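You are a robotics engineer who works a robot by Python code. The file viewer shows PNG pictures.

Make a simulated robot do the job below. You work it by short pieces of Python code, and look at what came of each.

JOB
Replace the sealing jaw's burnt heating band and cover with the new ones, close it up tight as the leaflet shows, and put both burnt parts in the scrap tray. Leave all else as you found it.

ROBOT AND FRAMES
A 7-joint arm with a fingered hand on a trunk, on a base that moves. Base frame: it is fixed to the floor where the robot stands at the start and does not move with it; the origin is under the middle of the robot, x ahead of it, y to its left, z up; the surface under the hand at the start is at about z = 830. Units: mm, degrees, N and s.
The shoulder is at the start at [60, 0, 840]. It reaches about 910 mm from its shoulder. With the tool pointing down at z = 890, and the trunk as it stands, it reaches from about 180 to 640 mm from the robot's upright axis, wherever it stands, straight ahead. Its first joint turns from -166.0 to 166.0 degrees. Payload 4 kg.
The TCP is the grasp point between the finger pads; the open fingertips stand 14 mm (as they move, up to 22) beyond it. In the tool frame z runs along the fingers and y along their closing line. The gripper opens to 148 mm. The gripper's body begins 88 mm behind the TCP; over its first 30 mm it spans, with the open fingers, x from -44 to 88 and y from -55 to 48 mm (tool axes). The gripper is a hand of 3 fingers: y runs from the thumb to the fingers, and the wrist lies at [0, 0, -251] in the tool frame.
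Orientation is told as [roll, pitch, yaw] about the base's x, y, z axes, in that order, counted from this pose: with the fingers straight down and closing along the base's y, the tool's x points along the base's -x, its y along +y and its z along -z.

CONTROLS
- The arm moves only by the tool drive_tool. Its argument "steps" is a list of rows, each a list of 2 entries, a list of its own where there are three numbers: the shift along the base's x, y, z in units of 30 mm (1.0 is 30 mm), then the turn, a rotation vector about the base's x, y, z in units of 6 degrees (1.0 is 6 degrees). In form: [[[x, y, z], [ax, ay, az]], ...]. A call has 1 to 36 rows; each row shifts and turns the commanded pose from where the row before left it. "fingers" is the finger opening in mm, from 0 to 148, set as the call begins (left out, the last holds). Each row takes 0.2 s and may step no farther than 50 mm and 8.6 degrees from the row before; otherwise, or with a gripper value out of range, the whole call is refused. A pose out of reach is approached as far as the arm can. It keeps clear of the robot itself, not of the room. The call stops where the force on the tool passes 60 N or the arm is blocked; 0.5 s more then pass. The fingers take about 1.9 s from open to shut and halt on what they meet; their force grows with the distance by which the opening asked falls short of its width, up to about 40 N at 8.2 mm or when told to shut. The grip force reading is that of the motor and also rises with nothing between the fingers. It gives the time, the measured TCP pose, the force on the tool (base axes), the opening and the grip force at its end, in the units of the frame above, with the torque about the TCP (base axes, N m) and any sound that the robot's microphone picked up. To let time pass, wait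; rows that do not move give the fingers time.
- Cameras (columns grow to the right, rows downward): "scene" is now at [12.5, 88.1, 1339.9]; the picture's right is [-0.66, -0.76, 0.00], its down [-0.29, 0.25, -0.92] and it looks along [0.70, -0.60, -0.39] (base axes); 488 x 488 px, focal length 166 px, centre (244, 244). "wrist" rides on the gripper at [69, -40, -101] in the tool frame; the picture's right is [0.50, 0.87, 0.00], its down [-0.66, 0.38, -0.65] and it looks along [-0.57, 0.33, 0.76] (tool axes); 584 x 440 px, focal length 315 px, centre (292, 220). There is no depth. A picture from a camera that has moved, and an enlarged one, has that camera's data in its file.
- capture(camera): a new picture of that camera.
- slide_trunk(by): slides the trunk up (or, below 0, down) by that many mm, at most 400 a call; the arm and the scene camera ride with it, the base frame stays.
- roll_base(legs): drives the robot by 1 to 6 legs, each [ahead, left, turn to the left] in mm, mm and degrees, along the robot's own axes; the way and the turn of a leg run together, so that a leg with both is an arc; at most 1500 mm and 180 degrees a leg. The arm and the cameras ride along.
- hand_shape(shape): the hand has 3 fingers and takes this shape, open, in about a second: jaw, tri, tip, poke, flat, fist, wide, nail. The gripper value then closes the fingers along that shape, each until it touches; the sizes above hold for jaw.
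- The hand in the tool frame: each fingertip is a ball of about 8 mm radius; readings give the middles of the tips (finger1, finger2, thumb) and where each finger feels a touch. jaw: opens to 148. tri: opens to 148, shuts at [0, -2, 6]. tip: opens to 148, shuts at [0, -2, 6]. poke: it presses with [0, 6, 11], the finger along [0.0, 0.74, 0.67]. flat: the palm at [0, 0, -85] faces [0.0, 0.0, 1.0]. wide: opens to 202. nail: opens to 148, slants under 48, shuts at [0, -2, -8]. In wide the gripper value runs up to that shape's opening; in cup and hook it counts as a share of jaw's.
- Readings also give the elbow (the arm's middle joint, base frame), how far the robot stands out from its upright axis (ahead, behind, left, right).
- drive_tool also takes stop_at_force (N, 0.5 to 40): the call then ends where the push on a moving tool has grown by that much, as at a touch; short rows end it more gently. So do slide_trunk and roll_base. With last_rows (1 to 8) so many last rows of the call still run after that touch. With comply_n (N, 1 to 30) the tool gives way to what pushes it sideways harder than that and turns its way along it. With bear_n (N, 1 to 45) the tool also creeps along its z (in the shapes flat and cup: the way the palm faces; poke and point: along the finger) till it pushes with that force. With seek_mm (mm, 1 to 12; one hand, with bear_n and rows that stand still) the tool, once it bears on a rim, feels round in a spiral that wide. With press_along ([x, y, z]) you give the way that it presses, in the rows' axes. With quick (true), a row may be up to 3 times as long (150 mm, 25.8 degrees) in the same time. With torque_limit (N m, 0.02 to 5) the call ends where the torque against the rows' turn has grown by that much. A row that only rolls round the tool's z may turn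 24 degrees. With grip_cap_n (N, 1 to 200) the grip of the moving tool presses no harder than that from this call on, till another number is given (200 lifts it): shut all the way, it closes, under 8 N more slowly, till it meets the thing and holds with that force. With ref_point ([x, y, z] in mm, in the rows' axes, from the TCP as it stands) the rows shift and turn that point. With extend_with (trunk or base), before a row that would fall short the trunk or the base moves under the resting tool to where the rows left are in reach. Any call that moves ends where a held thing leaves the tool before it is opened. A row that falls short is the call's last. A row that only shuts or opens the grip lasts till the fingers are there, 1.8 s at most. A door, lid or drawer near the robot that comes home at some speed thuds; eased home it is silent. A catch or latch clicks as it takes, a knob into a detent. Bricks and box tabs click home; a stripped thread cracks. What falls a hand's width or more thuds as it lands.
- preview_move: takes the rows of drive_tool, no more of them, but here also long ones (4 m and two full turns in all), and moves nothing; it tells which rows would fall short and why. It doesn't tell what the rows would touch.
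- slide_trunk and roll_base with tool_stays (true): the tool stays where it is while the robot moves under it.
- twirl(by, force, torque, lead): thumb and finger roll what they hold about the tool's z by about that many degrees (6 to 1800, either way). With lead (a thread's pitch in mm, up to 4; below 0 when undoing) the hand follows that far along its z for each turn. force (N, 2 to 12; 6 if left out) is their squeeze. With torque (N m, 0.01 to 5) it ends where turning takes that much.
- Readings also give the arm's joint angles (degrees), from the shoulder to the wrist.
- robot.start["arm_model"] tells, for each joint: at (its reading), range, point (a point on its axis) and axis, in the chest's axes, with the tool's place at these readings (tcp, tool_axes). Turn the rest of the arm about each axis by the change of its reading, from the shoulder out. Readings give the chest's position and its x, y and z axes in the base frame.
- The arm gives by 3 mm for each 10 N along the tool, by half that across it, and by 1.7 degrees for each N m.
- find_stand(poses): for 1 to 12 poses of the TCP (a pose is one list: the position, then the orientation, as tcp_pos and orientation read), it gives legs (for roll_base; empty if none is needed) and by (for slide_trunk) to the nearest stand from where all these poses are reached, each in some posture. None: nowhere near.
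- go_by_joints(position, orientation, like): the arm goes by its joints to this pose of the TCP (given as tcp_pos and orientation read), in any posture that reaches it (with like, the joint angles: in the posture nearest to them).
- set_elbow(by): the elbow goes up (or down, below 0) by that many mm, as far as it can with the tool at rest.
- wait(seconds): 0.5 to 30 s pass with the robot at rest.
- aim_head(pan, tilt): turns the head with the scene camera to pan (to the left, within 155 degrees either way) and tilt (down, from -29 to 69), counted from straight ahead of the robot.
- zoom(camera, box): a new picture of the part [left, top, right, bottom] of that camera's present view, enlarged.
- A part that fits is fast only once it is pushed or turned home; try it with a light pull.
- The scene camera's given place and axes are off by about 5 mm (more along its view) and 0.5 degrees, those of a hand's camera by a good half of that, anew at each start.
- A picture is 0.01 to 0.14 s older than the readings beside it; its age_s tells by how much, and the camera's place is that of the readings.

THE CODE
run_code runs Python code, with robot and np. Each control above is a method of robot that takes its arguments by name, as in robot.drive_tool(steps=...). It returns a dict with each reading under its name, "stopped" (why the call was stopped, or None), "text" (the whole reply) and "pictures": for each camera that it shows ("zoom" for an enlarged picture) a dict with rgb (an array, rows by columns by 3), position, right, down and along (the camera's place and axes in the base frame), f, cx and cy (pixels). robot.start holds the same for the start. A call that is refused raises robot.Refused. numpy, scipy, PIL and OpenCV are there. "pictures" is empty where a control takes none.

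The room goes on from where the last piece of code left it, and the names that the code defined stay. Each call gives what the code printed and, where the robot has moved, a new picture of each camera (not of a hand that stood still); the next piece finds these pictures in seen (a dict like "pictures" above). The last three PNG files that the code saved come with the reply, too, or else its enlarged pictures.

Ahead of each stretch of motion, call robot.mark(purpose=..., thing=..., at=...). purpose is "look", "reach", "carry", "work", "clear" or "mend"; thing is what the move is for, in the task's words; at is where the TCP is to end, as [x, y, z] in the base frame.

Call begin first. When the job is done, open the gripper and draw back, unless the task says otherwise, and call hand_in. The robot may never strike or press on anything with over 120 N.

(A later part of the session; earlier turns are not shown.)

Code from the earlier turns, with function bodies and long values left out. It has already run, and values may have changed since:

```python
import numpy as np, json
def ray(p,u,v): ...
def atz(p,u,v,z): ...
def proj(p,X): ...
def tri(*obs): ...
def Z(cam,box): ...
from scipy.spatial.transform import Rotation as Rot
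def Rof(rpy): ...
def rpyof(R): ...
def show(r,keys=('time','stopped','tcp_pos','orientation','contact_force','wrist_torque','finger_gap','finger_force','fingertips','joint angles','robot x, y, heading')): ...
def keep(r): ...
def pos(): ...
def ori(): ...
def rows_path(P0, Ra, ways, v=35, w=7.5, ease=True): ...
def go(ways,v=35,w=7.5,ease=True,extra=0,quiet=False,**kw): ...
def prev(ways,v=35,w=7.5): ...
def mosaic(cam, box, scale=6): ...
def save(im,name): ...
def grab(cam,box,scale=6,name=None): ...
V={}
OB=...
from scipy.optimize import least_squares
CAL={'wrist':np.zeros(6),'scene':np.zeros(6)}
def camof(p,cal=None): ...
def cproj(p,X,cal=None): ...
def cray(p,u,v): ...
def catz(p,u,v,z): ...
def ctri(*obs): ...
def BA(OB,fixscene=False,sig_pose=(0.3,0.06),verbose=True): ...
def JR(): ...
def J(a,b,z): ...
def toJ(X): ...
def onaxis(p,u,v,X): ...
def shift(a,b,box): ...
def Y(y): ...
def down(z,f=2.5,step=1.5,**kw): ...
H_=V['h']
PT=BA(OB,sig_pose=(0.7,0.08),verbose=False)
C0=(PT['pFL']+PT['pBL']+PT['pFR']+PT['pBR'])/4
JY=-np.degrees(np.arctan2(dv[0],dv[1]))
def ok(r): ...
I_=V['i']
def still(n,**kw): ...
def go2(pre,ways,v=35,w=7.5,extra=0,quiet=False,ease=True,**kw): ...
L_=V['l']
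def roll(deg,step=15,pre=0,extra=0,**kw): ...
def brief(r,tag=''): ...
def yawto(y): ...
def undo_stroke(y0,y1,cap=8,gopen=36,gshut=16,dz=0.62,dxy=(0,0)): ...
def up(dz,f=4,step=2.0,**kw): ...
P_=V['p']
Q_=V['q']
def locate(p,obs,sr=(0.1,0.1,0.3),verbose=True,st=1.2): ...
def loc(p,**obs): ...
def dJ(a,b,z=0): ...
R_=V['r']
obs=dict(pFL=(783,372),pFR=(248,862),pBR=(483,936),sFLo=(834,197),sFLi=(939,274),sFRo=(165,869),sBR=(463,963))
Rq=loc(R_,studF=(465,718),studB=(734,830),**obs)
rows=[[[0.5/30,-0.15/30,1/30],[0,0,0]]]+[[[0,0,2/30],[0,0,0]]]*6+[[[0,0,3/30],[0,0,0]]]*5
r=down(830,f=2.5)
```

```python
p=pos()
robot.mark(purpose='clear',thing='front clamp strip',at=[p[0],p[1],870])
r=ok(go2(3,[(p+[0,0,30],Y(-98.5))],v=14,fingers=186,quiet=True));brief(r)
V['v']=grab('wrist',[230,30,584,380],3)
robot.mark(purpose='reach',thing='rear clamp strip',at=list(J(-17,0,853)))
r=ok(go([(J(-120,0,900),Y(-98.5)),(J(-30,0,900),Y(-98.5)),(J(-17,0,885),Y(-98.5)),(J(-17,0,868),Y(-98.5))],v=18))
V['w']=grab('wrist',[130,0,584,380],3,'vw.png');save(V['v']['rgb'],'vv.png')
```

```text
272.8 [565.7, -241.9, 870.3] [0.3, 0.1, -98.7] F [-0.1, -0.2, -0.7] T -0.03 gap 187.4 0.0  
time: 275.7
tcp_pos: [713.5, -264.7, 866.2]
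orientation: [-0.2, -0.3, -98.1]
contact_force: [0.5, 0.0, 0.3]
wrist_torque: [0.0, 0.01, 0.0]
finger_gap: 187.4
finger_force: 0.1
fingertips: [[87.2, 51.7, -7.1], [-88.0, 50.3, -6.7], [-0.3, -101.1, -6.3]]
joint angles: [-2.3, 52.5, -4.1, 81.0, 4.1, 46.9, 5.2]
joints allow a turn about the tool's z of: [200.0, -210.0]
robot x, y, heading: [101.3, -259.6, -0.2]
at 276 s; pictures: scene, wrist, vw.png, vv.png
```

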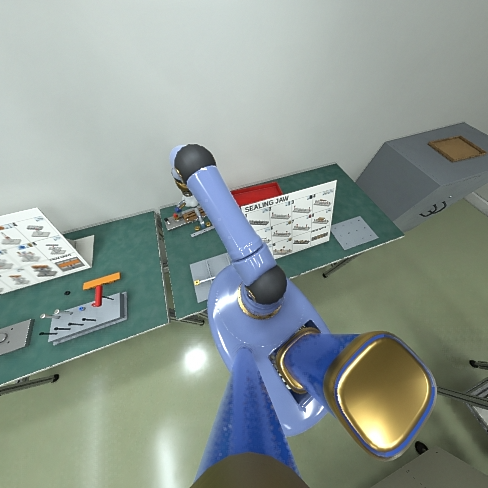

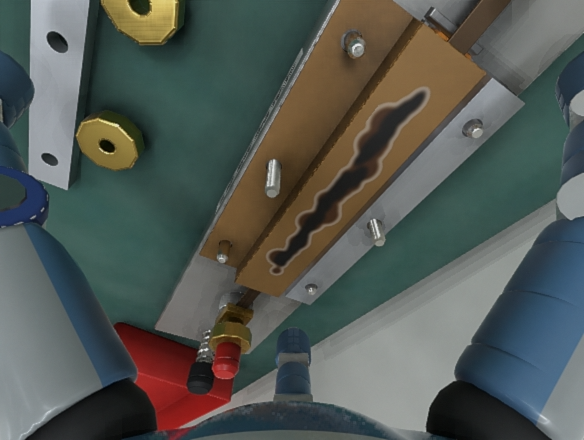

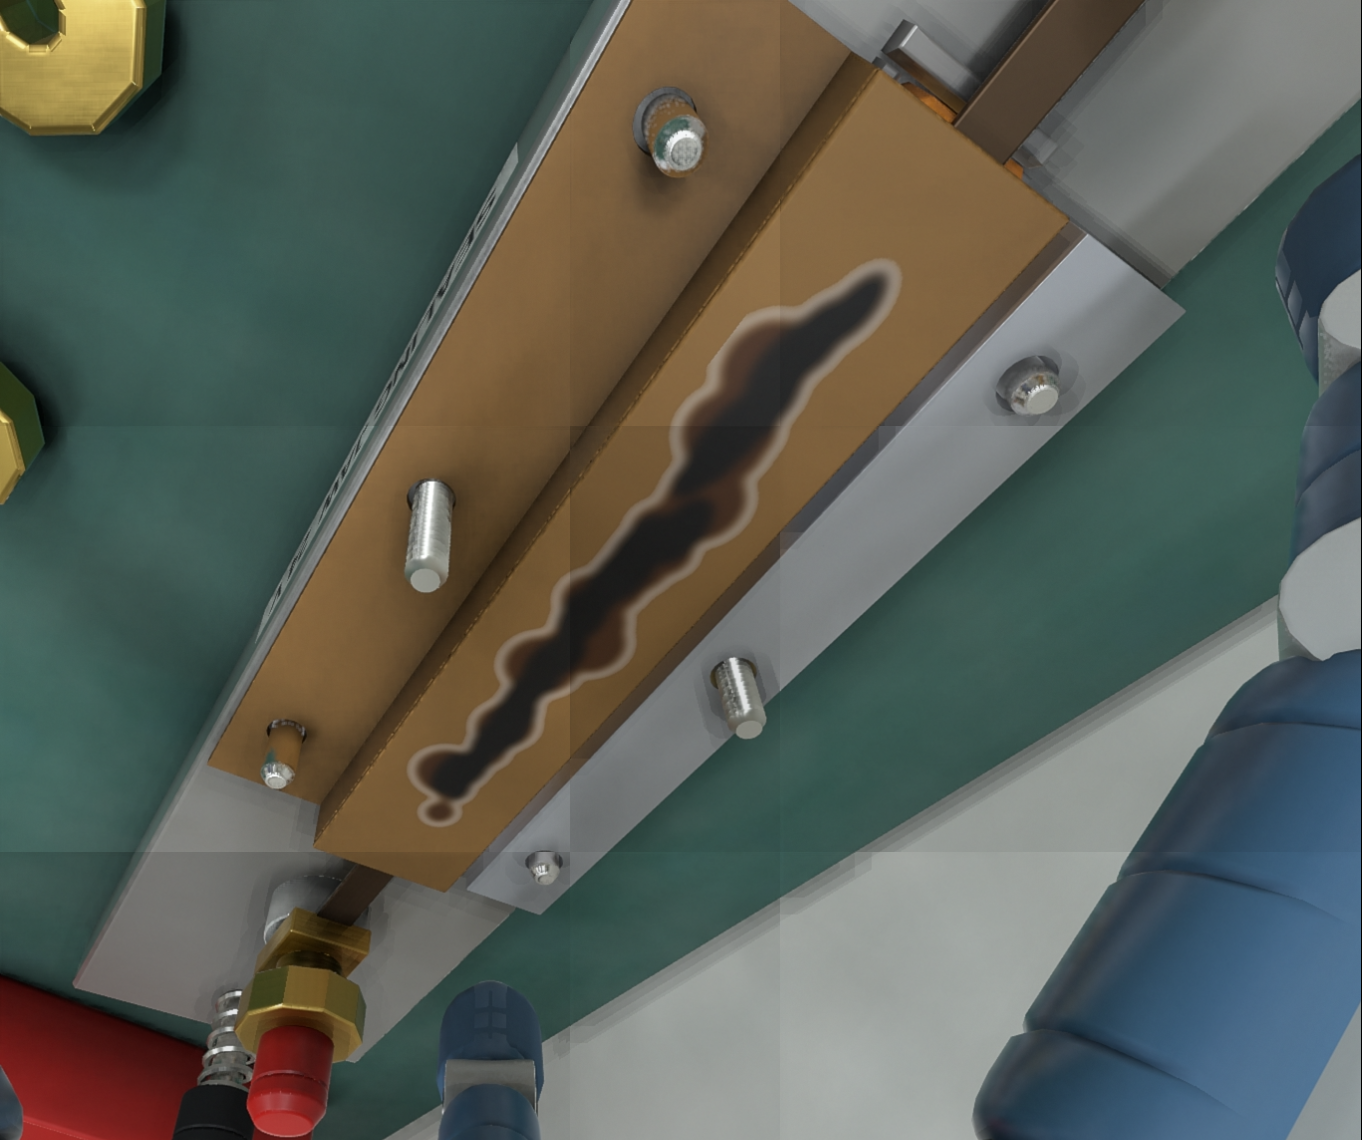

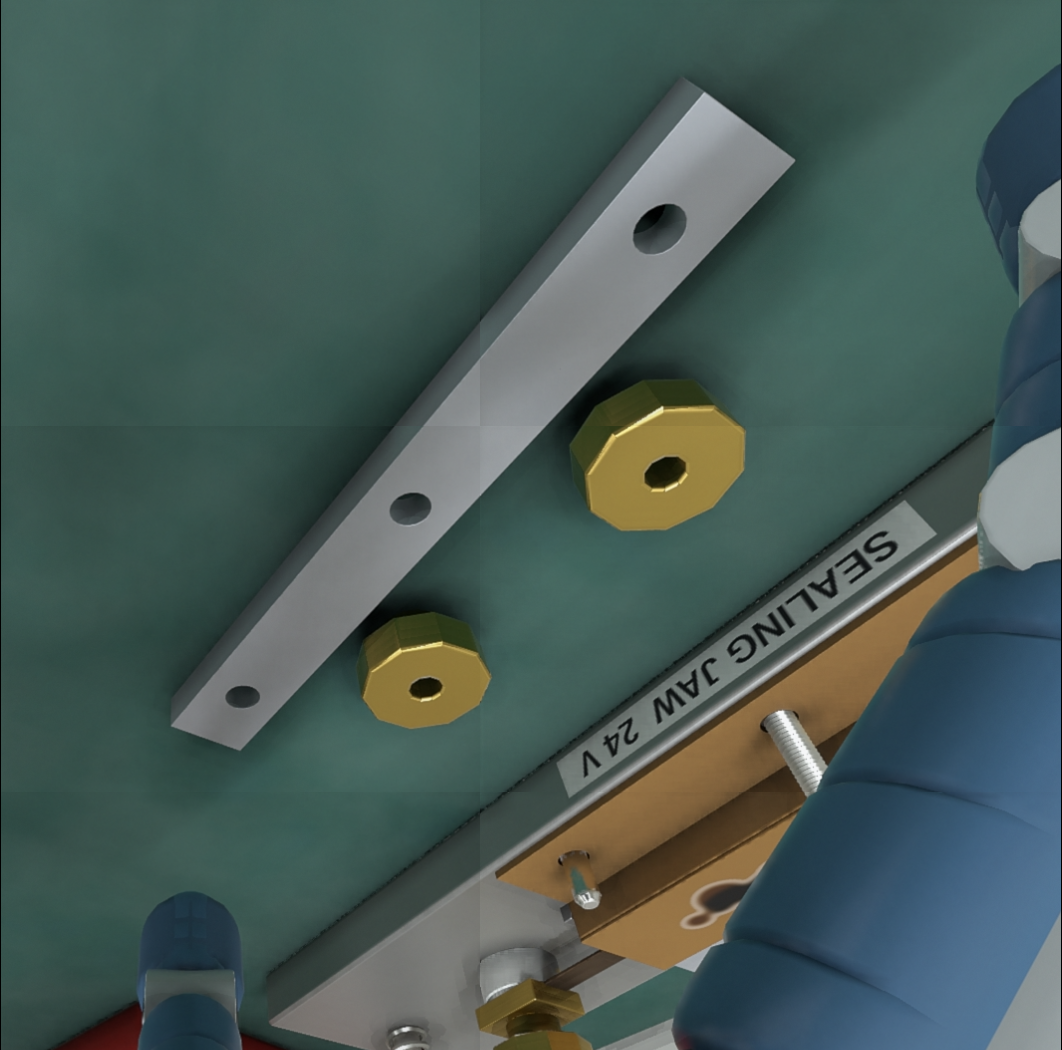

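```python
W_=V['w']
obs=dict(pFL=(685,154),pFR=(277,777),pBL=(1042,401),pBR=(546,876),sBL=(1186,311),sBLi=(1086,234),sBR=(540,914),covFL=(880,68),covBL=(1070,221),covFR=(314,846))
for k,uv in obs.items(): OB[k].append((W_,)+uv)
OB['studF']=[(H_,792,805),(I_,502,610),(L_,380,910),(P_,768,686),(Q_,666,635),(R_,465,718),(W_,426,580)]
OB['studB']=[(P_,310,461),(Q_,897,746),(R_,734,830),(W_,749,730)]
for k,uv in dict(pFR=(1057,208),pFL=(582,938),covBL=(281,900),covFL=(463,966),sFRo=(1227,90),capL=(240,1248)).items(): OB[k].append((P_,)+uv)
for k in('sFRo','sFRi','sFLo','sFLi','flFR'): OB[k]=[o for o in OB[k] if not any(o[0] is x for x in (Q_,R_))] 
OB['capR'].append((W_,286,1120))
OB['jawFRt']+=[(W_,77,988),(Q_,243,968)]
OB['nutB'].append((I_,66,589));OB['covFR'].append((I_,516,22))
def BA2(OB,zfix,sig=(1.0,0.1,0.25),verbose=False):
    names=[k for k in OB if len(OB[k])>1];pics=[];key=lambda p:(p['cam'],tuple(np.round(p['position'],1)))
    for k in names:
        for p,u,v in OB[k]:
            if key(p) not in pics: pics.append(key(p))
    X0=np.array([ctri(*OB[k])[0] for k in names]);n=len(pics)
    def res(x,rep=False):
        cal={'wrist':x[:6],'scene':x[6:12]};dp=x[12:12+6*n].reshape(-1,6);X=x[12+6*n:].reshape(-1,3)
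        sc=np.array([1. if p[0]=='wrist' else .5 for p in pics])[:,None]
        out=[x[:3]/3,x[3:6]/0.3,x[6:9]/5,x[9:12]/0.5,(dp[:,:3]/sig[0]/sc).ravel(),(dp[:,3:]/np.array([sig[1],sig[1],sig[2]])/sc).ravel()]
        Rs=Rot.from_rotvec(np.radians(dp[:,3:])).as_matrix();cache={}
        for i,k in enumerate(names):
            rr=[]
            if k in zfix: out.append([(X[i,2]-zfix[k])/0.5])
            for p,u,v in OB[k]:
                j=pics.index(key(p))
                if id(p) not in cache:
                    o,R=camof(p,cal[p['cam']]);c_=p.get('tcp',o) if p['cam']=='wrist' else o
                    cache[id(p)]=(c_+Rs[j]@(o-c_)+dp[j,:3],Rs[j]@R)
                o,R=cache[id(p)];d=(X[i]-o)@R
                er=np.array([p['cx']+p['f']*d[0]/d[2]-u,p['cy']+p['f']*d[1]/d[2]-v]);out.append(er/1.2);rr.append(er.round(1).tolist())
            if rep: print(k,X[i],rr)
        return np.concatenate(out)
    x0=np.r_[CAL['wrist'],CAL['scene'],np.zeros(6*n),X0.ravel()]
    s=least_squares(res,x0,loss='soft_l1',f_scale=1.5,max_nfev=25)
    sd=np.sqrt(np.diag(np.linalg.inv(s.jac.T@s.jac)))
    if verbose: res(s.x,True)
    print('wrist',s.x[:6].round(2).tolist(),'sd',sd[:6].round(2).tolist());print('scene',s.x[6:12].round(2).tolist())
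    CAL['wrist']=s.x[:6].copy();CAL['scene']=s.x[6:12].copy()
    print('pose dev rms',np.sqrt((s.x[12:12+6*n].reshape(-1,6)**2).mean(0)).round(2).tolist())
    return dict(zip(names,s.x[12+6*n:].reshape(-1,3)))
ZF={'covBL':857.8,'covFR':857.8,'covFL':857.8}
def refit(**kw):
    global PT,C0,JY
    PT.update(BA2(OB,ZF,**kw))
    C0=(PT['pFL']+PT['pBL']+PT['pFR']+PT['pBR'])/4
    dv=(PT['pFL']+PT['pBL']-PT['pFR']-PT['pBR']);JY=-np.degrees(np.arctan2(dv[0],dv[1]));print(C0,JY)
    for k in PT:
        if k[:2] not in('ey','pl'): print(k,toJ(PT[k]),end='; ')
refit()
Wq=loc(W_,studF=(426,580),studB=(749,730),**obs)
```

```text
wrist [0.37, -0.07, -3.4, -0.25, -0.29, -0.07] sd [0.46, 0.47, 0.69, 0.08, 0.12, 0.14]
scene [1.39, -0.72, -1.75, -0.07, -0.27, -0.16]
pose dev rms [0.45, 0.46, 0.52, 0.04, 0.03, 0.1]
[ 731.1 -267.3  859.3] -8.276444769507053
nutF [-27.9  -0.2 870.9]; nutB [ 28.2  -0.1 871.6]; pFL [-28.   58.1 859.6]; pBL [ 28.   58.1 859.5]; pFR [-28.1 -58.1 859.1]; pBR [ 28.1 -58.1 859.1]; capR [   0.3 -108.3  894. ]; capL [  0.1 108.4 893.9]; sBL [ 36.9  73.9 855.7]; sBR [ 36.8 -73.8 855.8]; jawFL [-35.5 174.4 829.2]; jawFLt [-36.  174.5 843.7]; blkL [  1.2 158.7 886.2]; blkR [  -0.4 -157.9  886.3]; covBL [ 14.3  73.9 858. ]; covFR [-14.3 -73.9 857.6]; sBLi [ 19.   73.9 855.5]; sFRo [-36.9 -74.1 855.1]; sFRi [-19.1 -74.1 855.1]; flFR [-37.3 -74.2 847.4]; jawFRt [ -38.7 -174.7  845.3]; sFLi [-19.2  74.  855.5]; covFL [-14.7  74.1 857.8]; sFLo [-37.5  74.8 854.8]; studF [-27.8  -0.1 867.8]; studB [ 28.4  -0.2 867.8]; shift [-0.3, 0.41, 0.52, 0.01, -0.02, -0.08] res [0.5, 0.5, 0.7, -0.6, -2.5, -2.9, -0.1, 1.7, -1.1, -2.6, -0.5, 0.0, -0.1, 2.3, 1.2, 2.2, 0.3, 0.3, 0.9, 0.9, 0.3, -0.2, 1.0, -1.4] 
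 true tcp (jaw) [-18.2   0.4 866.7] rpy [ -0.2  -0.3 -98.2]
at 276 s; pictures: none, as the robot has not moved
```

```python
JAW=JY-90
r=ok(go([(pos()+dJ(0.7,-0.2,852.8-866.7),Y(JAW))],v=6,stop_at_force=4,quiet=True));brief(r)
robot.mark(purpose='work',thing='rear clamp strip',at=list(pos()))
r=ok(still(5,fingers=162,grip_cap_n=7));show(r)
V['x']=grab('wrist',[230,30,584,380],3,'vx.png')
```

```text
277.0 [713.9, -265.3, 853.4] [0.1, 0.1, -98.2] F [0.4, 0.0, 0.8] T 0.0 gap 187.4 0.0  
time: 283.0
tcp_pos: [714.9, -265.2, 852.6]
orientation: [0.2, 0.2, -98.6]
contact_force: [3.2, -0.4, 2.0]
mean force: [2.2, 0.02, 1.63]
wrist_torque: [0.02, -0.09, 0.04]
finger_gap: 169.4
finger_force: 7.3
fingertips: [[80.9, 44.8, -0.7], [-79.6, 43.5, 0.0], [0.2, -85.2, 2.5]]
touch: [[73.8, 43.3, -2.8], [-74.0, 43.4, -2.3], -]
joint angles: [-1.9, 53.9, -3.8, 81.1, 4.5, 44.8, 5.0]
joints allow a turn about the tool's z of: [200.0, -210.0]
robot x, y, heading: [101.3, -259.6, -0.2]
at 283 s; pictures: scene, wrist, vx.png
```

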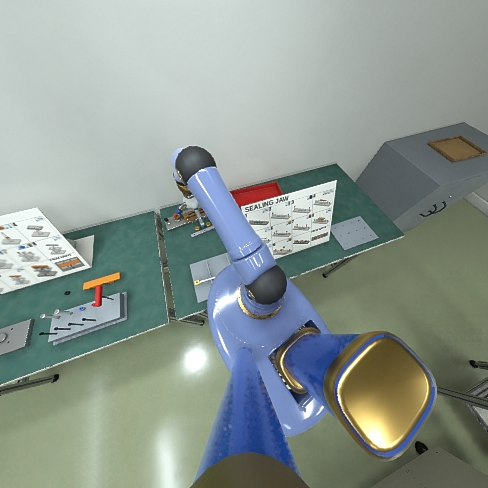

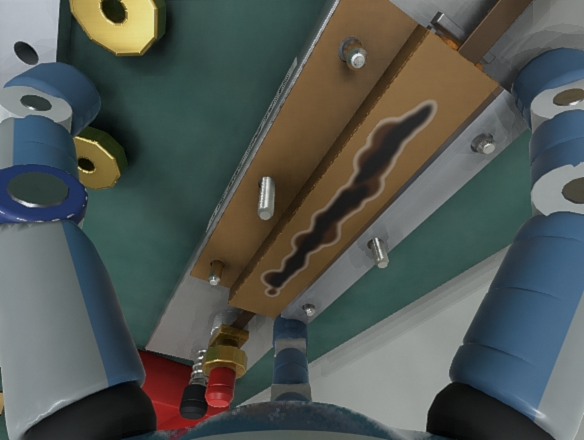

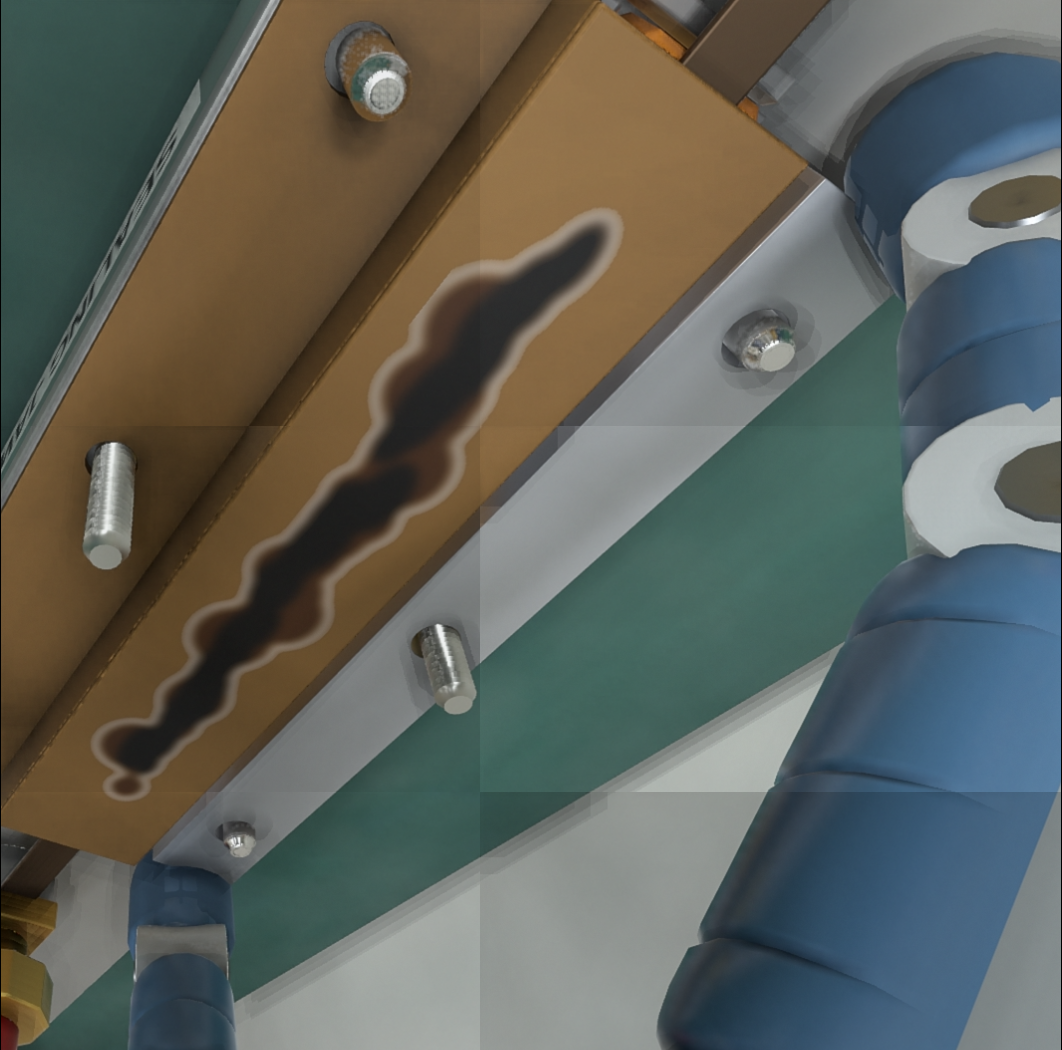

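```python
robot.mark(purpose='carry',thing='rear clamp strip',at=list(J(-105,0,839)))
rows=[[[0.5/30,-0.1/30,1/30],[0,0,0]]]+[[[0,0,2/30],[0,0,0]]]*6+[[[0,0,4/30],[0,0,0]]]*4
r=ok(keep(robot.drive_tool(steps=rows,stop_at_force=6)));show(r)
V['y']=grab('wrist',[230,30,584,380],3,'vy.png')
```

```text
time: 286.2
tcp_pos: [713.3, -266.8, 881.6]
orientation: [0.1, 0.1, -98.5]
contact_force: [0.9, 0.2, -0.1]
wrist_torque: [0.02, -0.01, 0.01]
finger_gap: 167.8
finger_force: 6.4
fingertips: [[80.8, 43.8, 0.0], [-80.1, 43.0, 0.1], [0.2, -85.2, 2.5]]
touch: [[74.2, 43.3, -0.1], [-74.1, 44.2, -1.1], -]
joint angles: [-2.0, 50.7, -3.9, 81.4, 4.3, 47.9, 5.1]
joints allow a turn about the tool's z of: [200.0, -210.0]
robot x, y, heading: [101.3, -259.6, -0.2]
at 286 s; pictures: scene, wrist, vy.png
```

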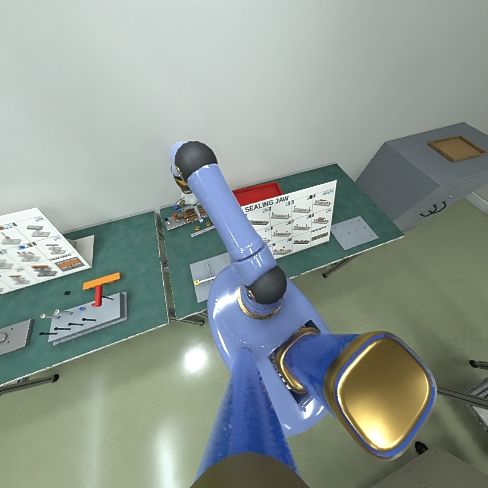

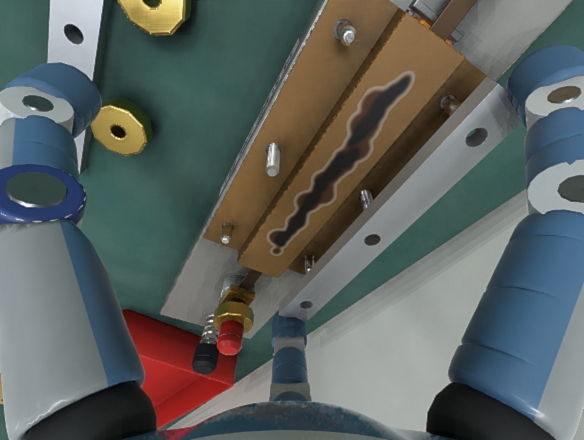

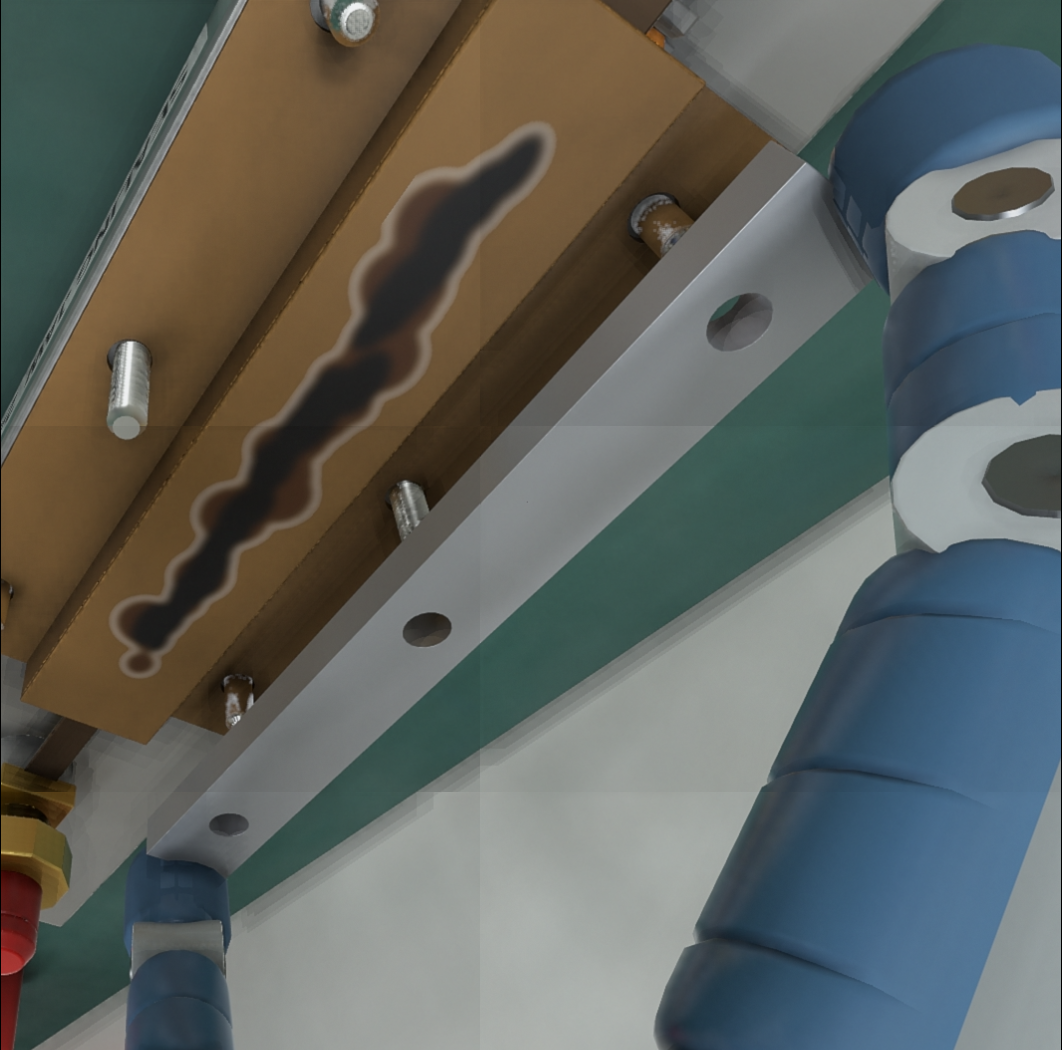

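```python
p=toJ(pos())
r=ok(go([(J(p[0]-4,0,892),Y(JAW)),(J(-95,0,892),Y(JAW)),(J(-107,0,875),Y(JAW)),(J(-107,0,846),Y(JAW))],v=14,quiet=True));brief(r)
r=down(830,f=2.5)
```

```text
288.8 [626.5, -251.7, 846.2] [0.1, 0.1, -98.5] F [-0.3, -0.1, -1.0] T -0.03 gap 167.8 6.6  
time: 290.5
tcp_pos: [627.0, -251.8, 839.6]
orientation: [-0.2, 0.0, -98.4]
contact_force: [0.1, -0.3, 0.7]
wrist_torque: [0.02, 0.13, 0.02]
finger_gap: 167.9
finger_force: 7.7
fingertips: [[80.8, 43.8, 0.0], [-80.1, 43.0, 0.1], [0.6, -86.1, 2.8]]
touch: [[73.8, 43.2, 0.3], [-73.7, 43.1, -1.6], [0.5, -86.4, 9.7]]
joint angles: [-3.7, 45.1, -3.2, 104.1, 4.7, 31.1, 5.8]
joints allow a turn about the tool's z of: [210.0, -230.0]
robot x, y, heading: [101.3, -259.6, -0.2]
stopped in row 6: the force on the tool changed by as much as was asked; the commanded pose now lies on the row's line, as far along as the tool got
at 290 s; pictures: scene, wrist
```

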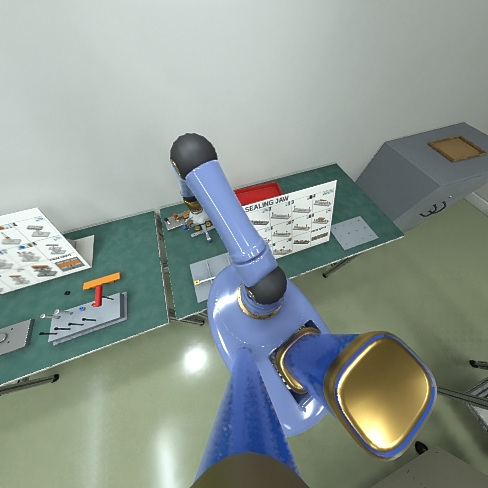

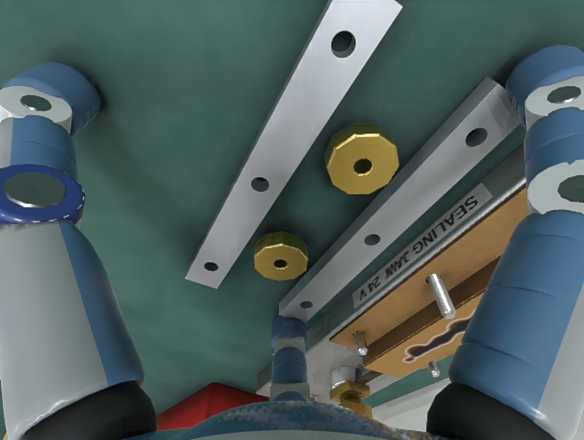

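```python
p=pos()
robot.mark(purpose='clear',thing='rear clamp strip',at=[p[0],p[1],870])
r=ok(go2(3,[(p+[0,0,30],Y(JAW))],v=14,fingers=184,quiet=True));brief(r)
V['z']=grab('wrist',[130,0,584,380],3,'vz.png')
robot.mark(purpose='reach',thing='burnt cover',at=list(J(9.8,13.8,861)))
r=ok(go([(J(-80,5,912),Y(JAW)),(J(0,13.8,922),Y(JAW))],v=20,quiet=True,fingers=148));brief(r)
r=keep(robot.hand_shape(shape='jaw'));brief(r)
r=ok(go([(J(9.8,13.8,915),Y(JAW)),(J(9.8,13.8,888),Y(JAW))],v=7,fingers=52,extra=1))
V['aa']=grab('wrist',[40,0,544,380],3,'vaa.png')
```

```text
292.9 [626.0, -251.3, 870.3] [0.2, 0.2, -98.0] F [0.1, -0.1, 0.2] T -0.01 gap 184.0 0.1  
 295.2 [734.2, -254.2, 922.4] [-0.1, -0.3, -98.6] F [-0.4, -0.3, 0.5] T 0.01 gap 147.7 0.1  
 296.1 [734.3, -254.2, 922.4] [0.0, -0.3, -98.6] F [0.9, -0.4, 0.1] T 0.01 gap 147.7 0.0  
time: 298.3
tcp_pos: [741.3, -254.4, 888.0]
orientation: [0.2, 0.3, -98.0]
contact_force: [-0.3, 0.2, 0.4]
wrist_torque: [0.01, -0.01, 0.0]
finger_gap: 53.2
finger_force: 0.0
fingertips: [[27.9, 16.3, 6.4], [-27.6, 16.3, 5.7], [0.2, -37.2, 6.4]]
joint angles: [-2.8, 54.4, -3.7, 72.6, 4.0, 52.9, 6.2]
joints allow a turn about the tool's z of: [190.0, -210.0]
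robot x, y, heading: [101.3, -259.6, -0.2]
at 298 s; pictures: scene, wrist, vz.png, vaa.png
```

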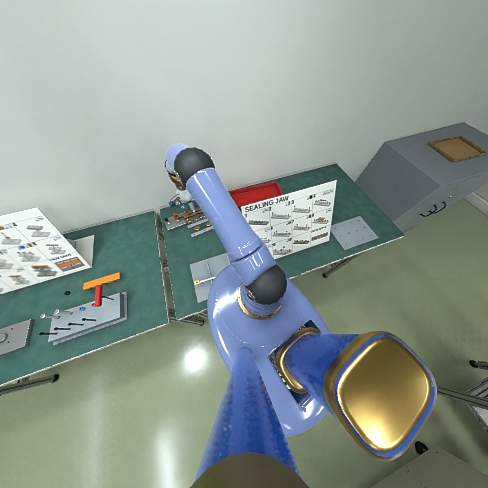

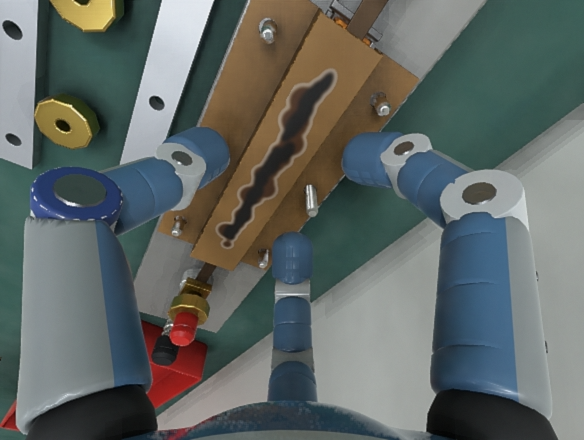

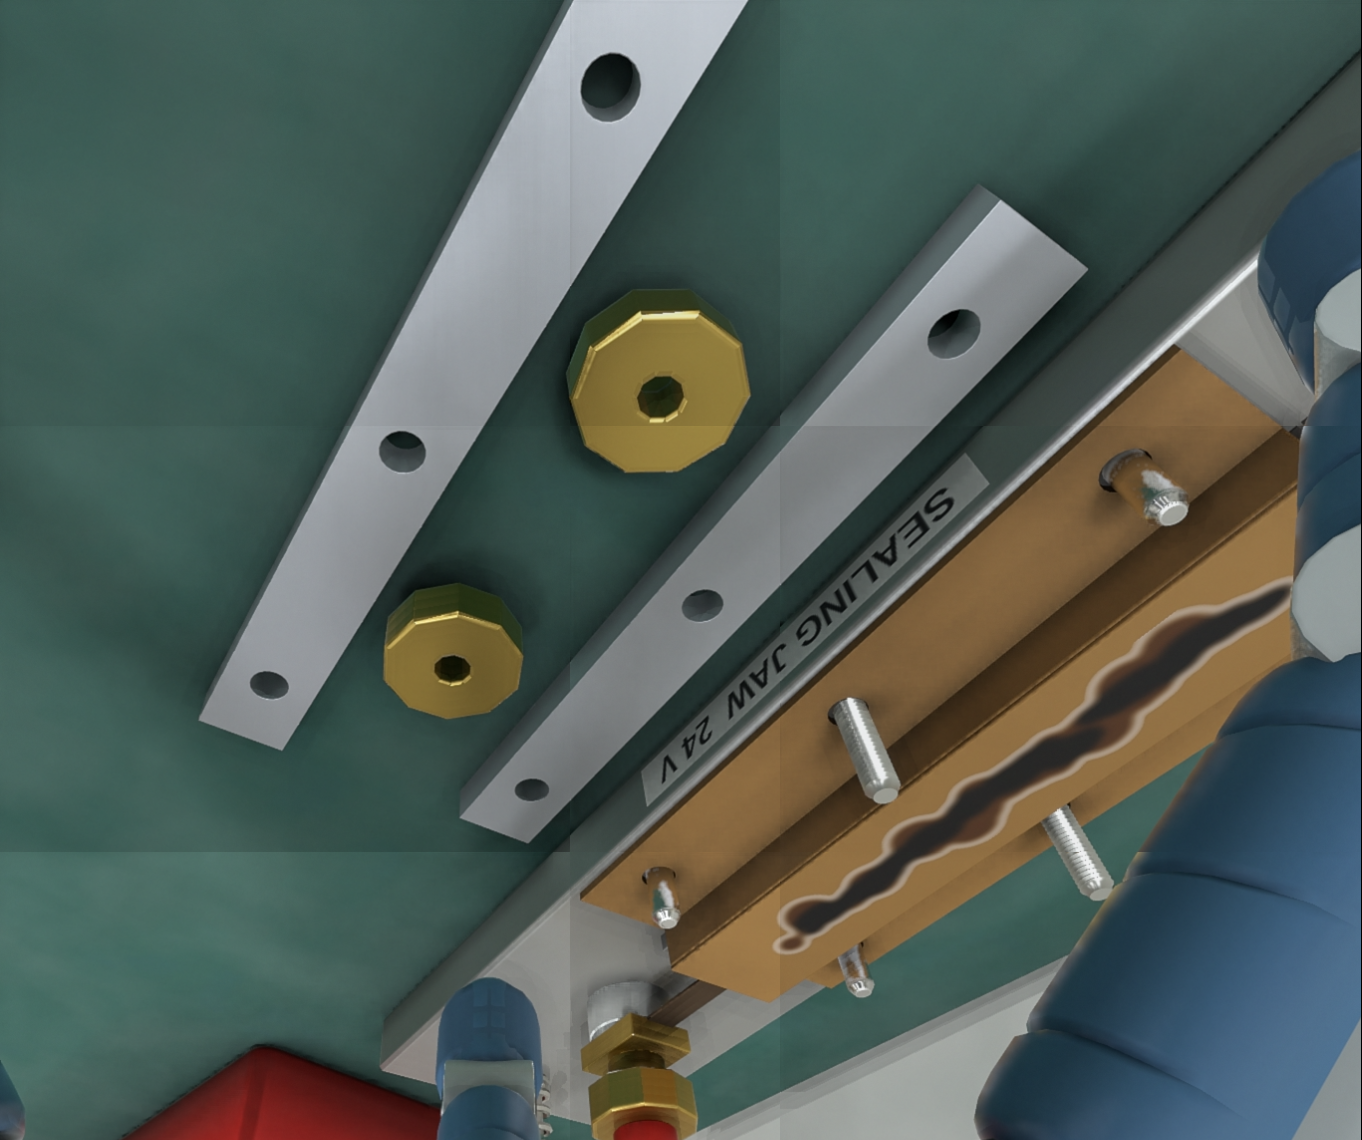

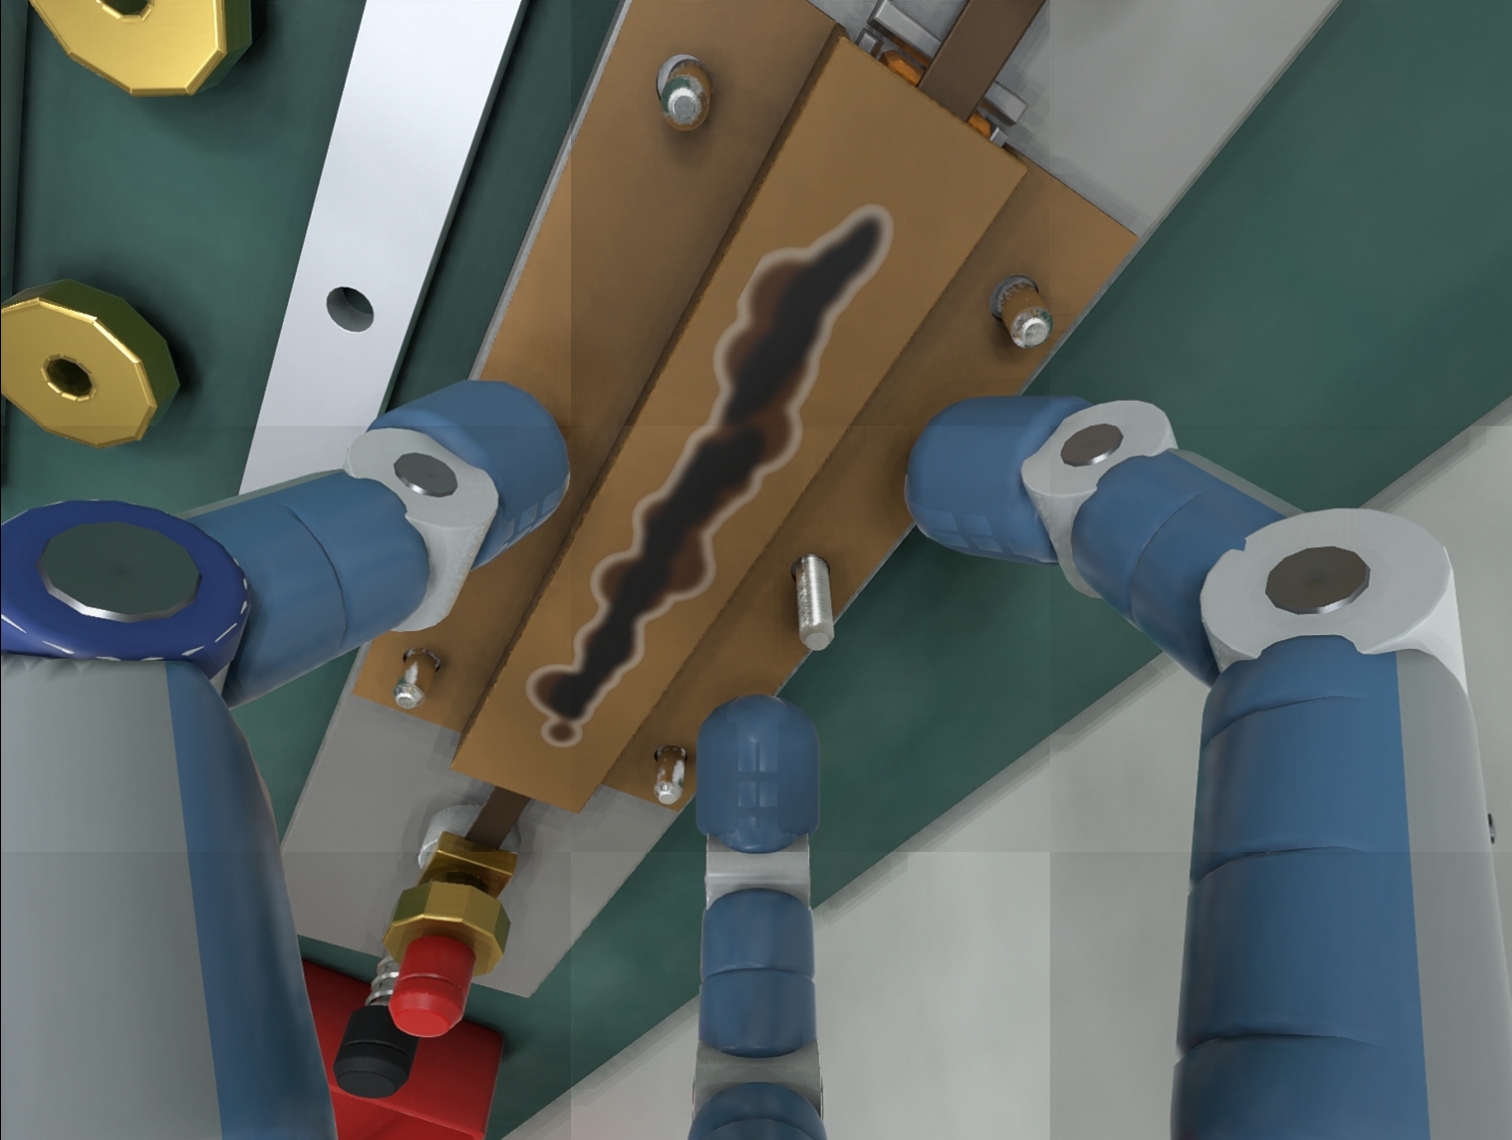

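```python
AA=V['aa']
obs=dict(pFL=(684,109),pFR=(408,698),pBL=(1034,333),pBR=(669,795),studB=(818,641),covFL=(840,39),covBL=(1027,169),covFR=(452,766),capR=(424,1016))
for k,uv in obs.items(): OB[k].append((AA,)+uv)
Aq=loc(AA,**obs)
def toolray(p,u,v):
    o,d=cray(p,u,v);R=Rof(p['ori']);return R.T@(o-p['tcp']),R.T@d
for nm,e_,pts in [('f1',np.array([.866,.5,0]),[(1092,443),(1317,580)]),('th',np.array([0,-1.,0]),[(425,474),(119,568)])]:
    n_=np.array([e_[1],-e_[0],0]);n_*=np.sign(n_@[69,-40,0])
    for u,v in pts:
        o,d=toolray(AA,u,v);t=(11-o@n_)/(d@n_);X=o+t*d;print(nm,'r',round(X@e_,1),'z',round(X[2],1))
print([toJ(Aq['TCP']+Aq['R']@t) for t in AA['tips']])
print('flange',toJ(catz(Aq,1140,238,847.5)),toJ(catz(Aq,352,693,847.5)),'wall foot',toJ(catz(Aq,460,733,847.5)),toJ(catz(Aq,833,24,847.5)))
```

```text
shift [0.68, 1.14, -0.11, -0.0, 0.03, -0.11] res [-1.9, -0.3, 0.1, 0.0, -2.9, -1.4, -1.1, -0.6, -1.0, -0.4, 2.9, -1.2, 1.5, 2.6, 0.9, -1.0, 1.6, 2.2] 
 true tcp (jaw) [  8.7  15.5 887.9] rpy [  0.2   0.3 -98.1]
f1 r 45.9 z -14.1
f1 r 55.4 z -44.8
th r 46.0 z -20.8
th r 61.5 z -47.8
[array([ 24.9,  43.4, 881.7]), array([ 25.1, -12.1, 882.1]), array([-28.5,  15.6, 881.4])]
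flange [ 38.   74.4 847.5] [-38.3 -74.9 847.5] wall foot [-14.8 -75.1 847.5] [-15.2  73.9 847.5]
at 298 s; pictures: none, as the robot has not moved
```

```python
tp=toJ(Aq['TCP'])
r=ok(go([(pos()+dJ(11.2-tp[0],12.6-tp[1],-6),Y(JAW-2)),(pos()+dJ(11.2-tp[0],12.6-tp[1],876-tp[2]),Y(JAW-2))],v=4,quiet=True));brief(r)
V['ab']=grab('wrist',[150,0,450,340],3,'vab.png')
```

```text
299.8 [744.4, -258.1, 875.5] [0.0, -0.1, -100.3] F [0.6, -0.1, 0.2] T 0.0 gap 52.3 0.1
at 300 s; pictures: scene, wrist, vab.png
```

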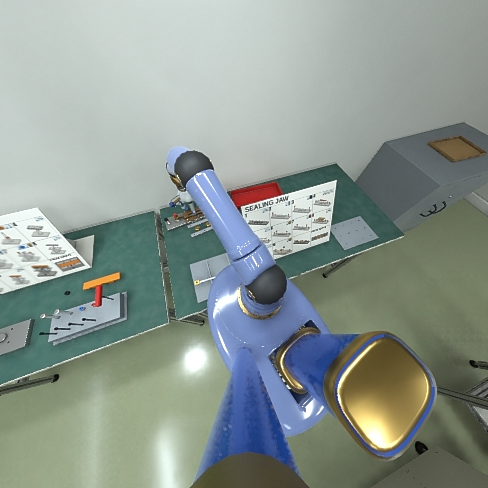

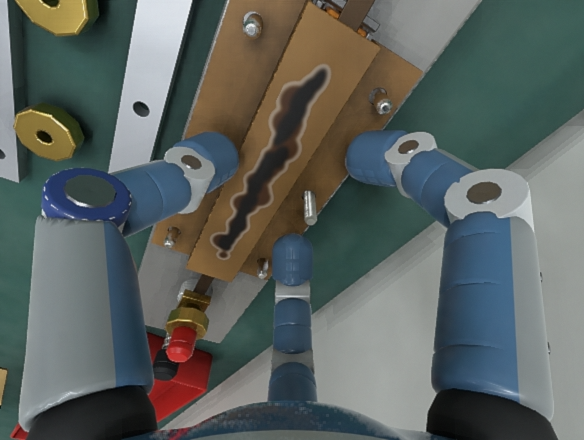

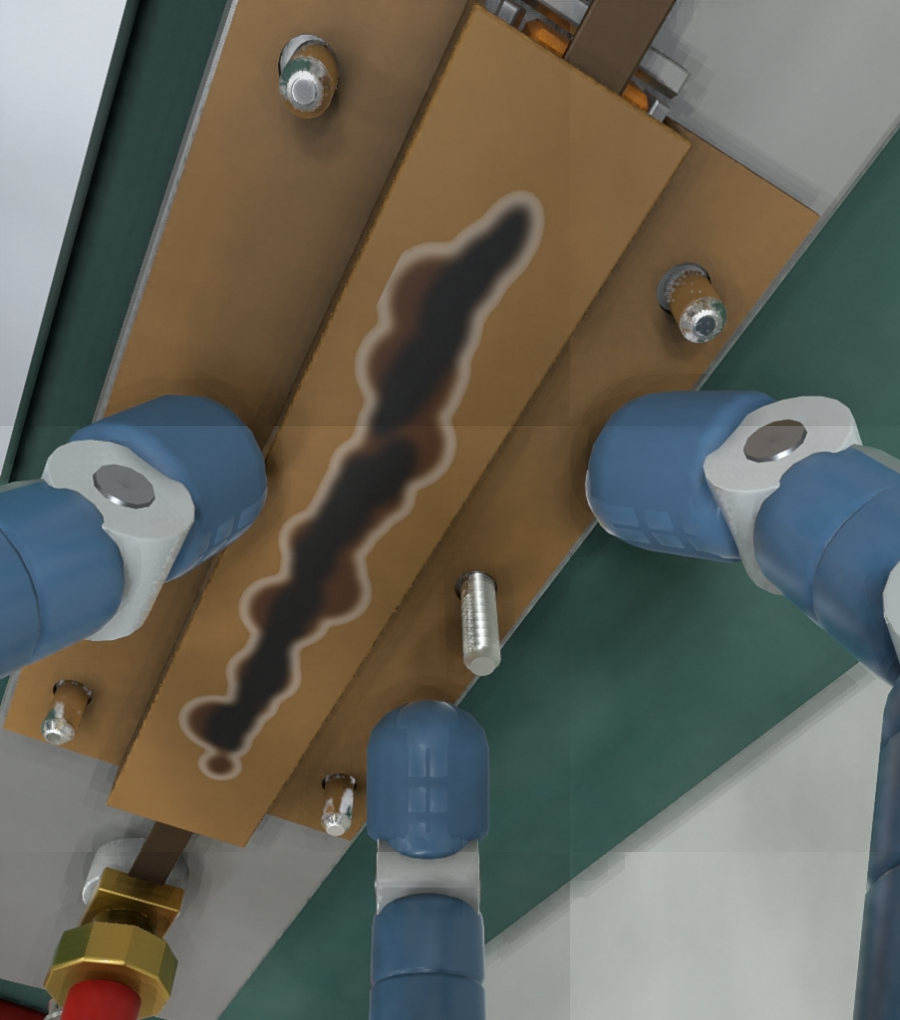

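```python
AB=V['ab'];print(AB['tips'])
Aq=loc(AB,pFL=(304,91),pFR=(58,735),pBL=(704,327),pBR=(336,828),studB=(484,665),covBL=(690,146),covFR=(108,803))
print([toJ(Aq['TCP']+Aq['R']@t) for t in AB['tips']])
```

```text
[[ 28.6  17.2   6.1]
 [-28.5  17.    5.8]
 [  0.  -34.2   6. ]]
shift [-0.93, 0.57, 0.2, 0.08, 0.01, -0.04] res [-1.6, 2.1, -1.7, 0.1, -0.7, -2.5, 0.1, -1.1, -1.1, 1.2, 3.2, 0.4, 1.2, -1.2] 
 true tcp (jaw) [ 10.8  11.4 875.7] rpy [  -0.    -0.  -100.3]
[array([ 29. ,  39.4, 869.6]), array([ 26.8, -17.7, 869.9]), array([-23.4,  12.7, 869.7])]
at 300 s; pictures: none, as the robot has not moved
```

```python
rows=[[list(dJ(-0.5,1.8,-1.5)/30),[0,0,0]]]+[[[0,0,-1.5/30],[0,0,0]]]*10
r=keep(robot.drive_tool(steps=rows,stop_at_force=2.5));show(r)
V['ac']=grab('wrist',[150,0,450,340],3,'vac.png')
```

```text
time: 302.6
tcp_pos: [743.9, -254.3, 863.9]
orientation: [0.0, -0.1, -100.3]
contact_force: [-0.4, -0.4, 2.1]
wrist_torque: [0.02, -0.03, 0.0]
finger_gap: 52.3
finger_force: 0.1
fingertips: [[28.6, 17.2, 6.1], [-28.5, 17.0, 5.8], [0.0, -34.2, 6.0]]
touch: [[27.9, 16.4, 15.1], [-26.6, 17.7, 15.2], -]
joint angles: [-3.1, 57.6, -4.2, 71.2, 4.5, 51.4, 8.3]
joints allow a turn about the tool's z of: [190.0, -210.0]
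robot x, y, heading: [101.3, -259.6, -0.2]
stopped in row 11: the force on the tool changed by as much as was asked; the commanded pose now lies on the row's line, as far along as the tool got
at 303 s; pictures: scene, wrist, vac.png
```

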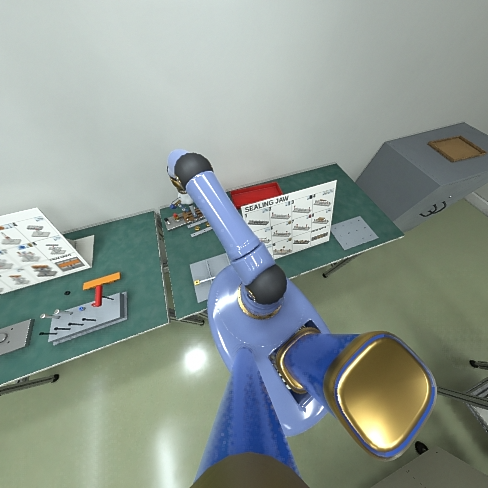

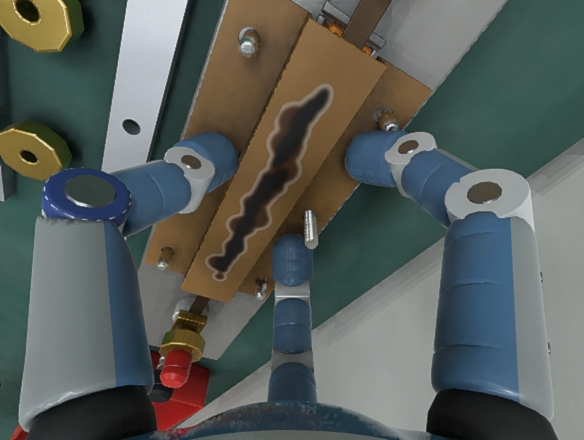

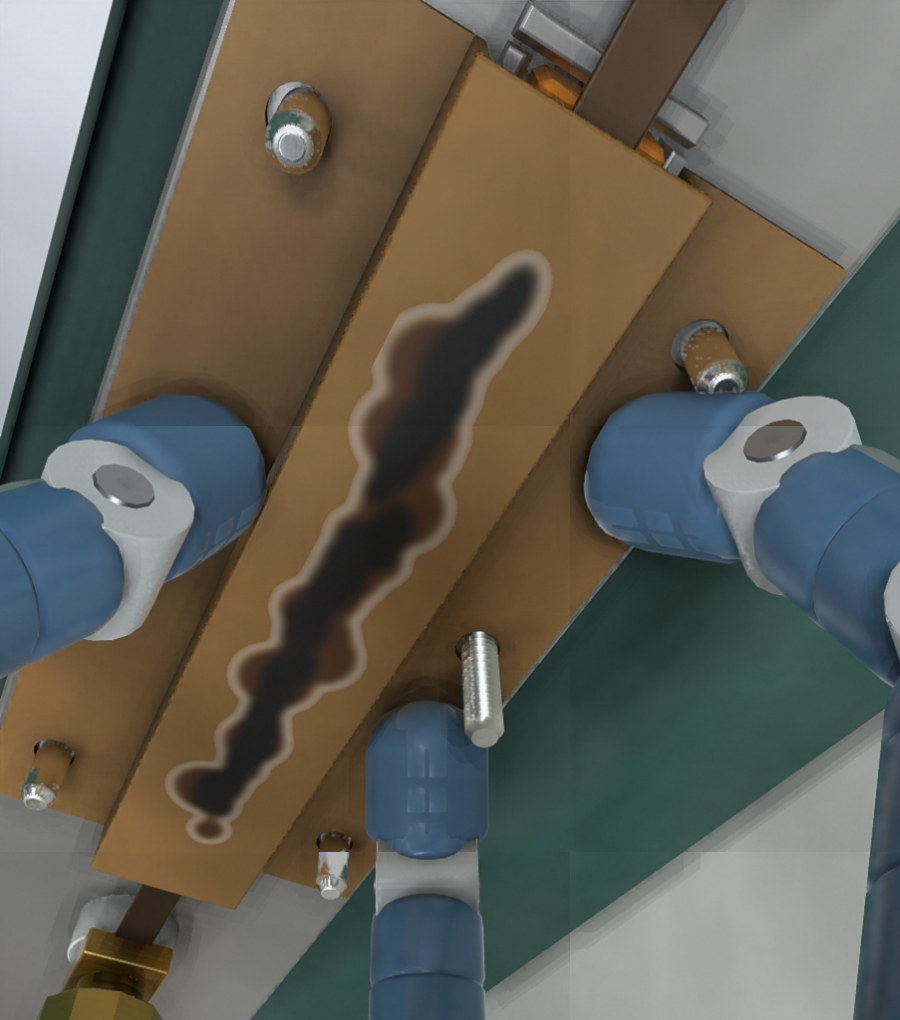

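```python
AC=V['ac']
Aq=loc(AC,pFL=(293,147),pFR=(37,799),pBR=(330,890),studB=(485,737),covBL=(712,203),covFR=(91,869))
print([toJ(Aq['TCP']+Aq['R']@t) for t in AC['tips']])
robot.mark(purpose='work',thing='burnt cover',at=list(pos()))
r=ok(still(4,fingers=30,grip_cap_n=9));show(r)
V['ad']=grab('wrist',[150,0,450,340],3,'vad.png')
```

```text
shift [1.34, 1.14, -0.43, 0.12, -0.04, 0.06] res [-1.9, 0.5, -1.1, 0.9, 0.4, 0.7, -0.2, 0.7, 1.8, 0.3, 1.8, -4.1] 
 true tcp (jaw) [ 11.9  16.  863.5] rpy [   0.     0.  -100.2]
[array([ 30.1,  44. , 857.4]), array([ 27.9, -13. , 857.7]), array([-22.3,  17.2, 857.5])]
time: 303.9
tcp_pos: [742.8, -255.8, 862.8]
orientation: [-0.1, -0.1, -100.4]
contact_force: [-2.8, -0.5, 1.0]
mean force: [-1.98, -0.11, 0.83]
wrist_torque: [0.01, 0.04, -0.04]
finger_gap: 39.9
finger_force: 9.4
fingertips: [[16.4, 10.7, 2.9], [-18.7, 11.5, 4.2], [-0.1, -29.0, 6.0]]
touch: [[16.3, 4.4, 3.4], [-18.7, 8.4, 3.6], [0.0, -23.6, 5.5]]
joint angles: [-3.1, 57.6, -4.3, 71.2, 4.5, 51.5, 8.4]
joints allow a turn about the tool's z of: [190.0, -210.0]
robot x, y, heading: [101.3, -259.6, -0.2]
at 304 s; pictures: scene, wrist, vad.png
```

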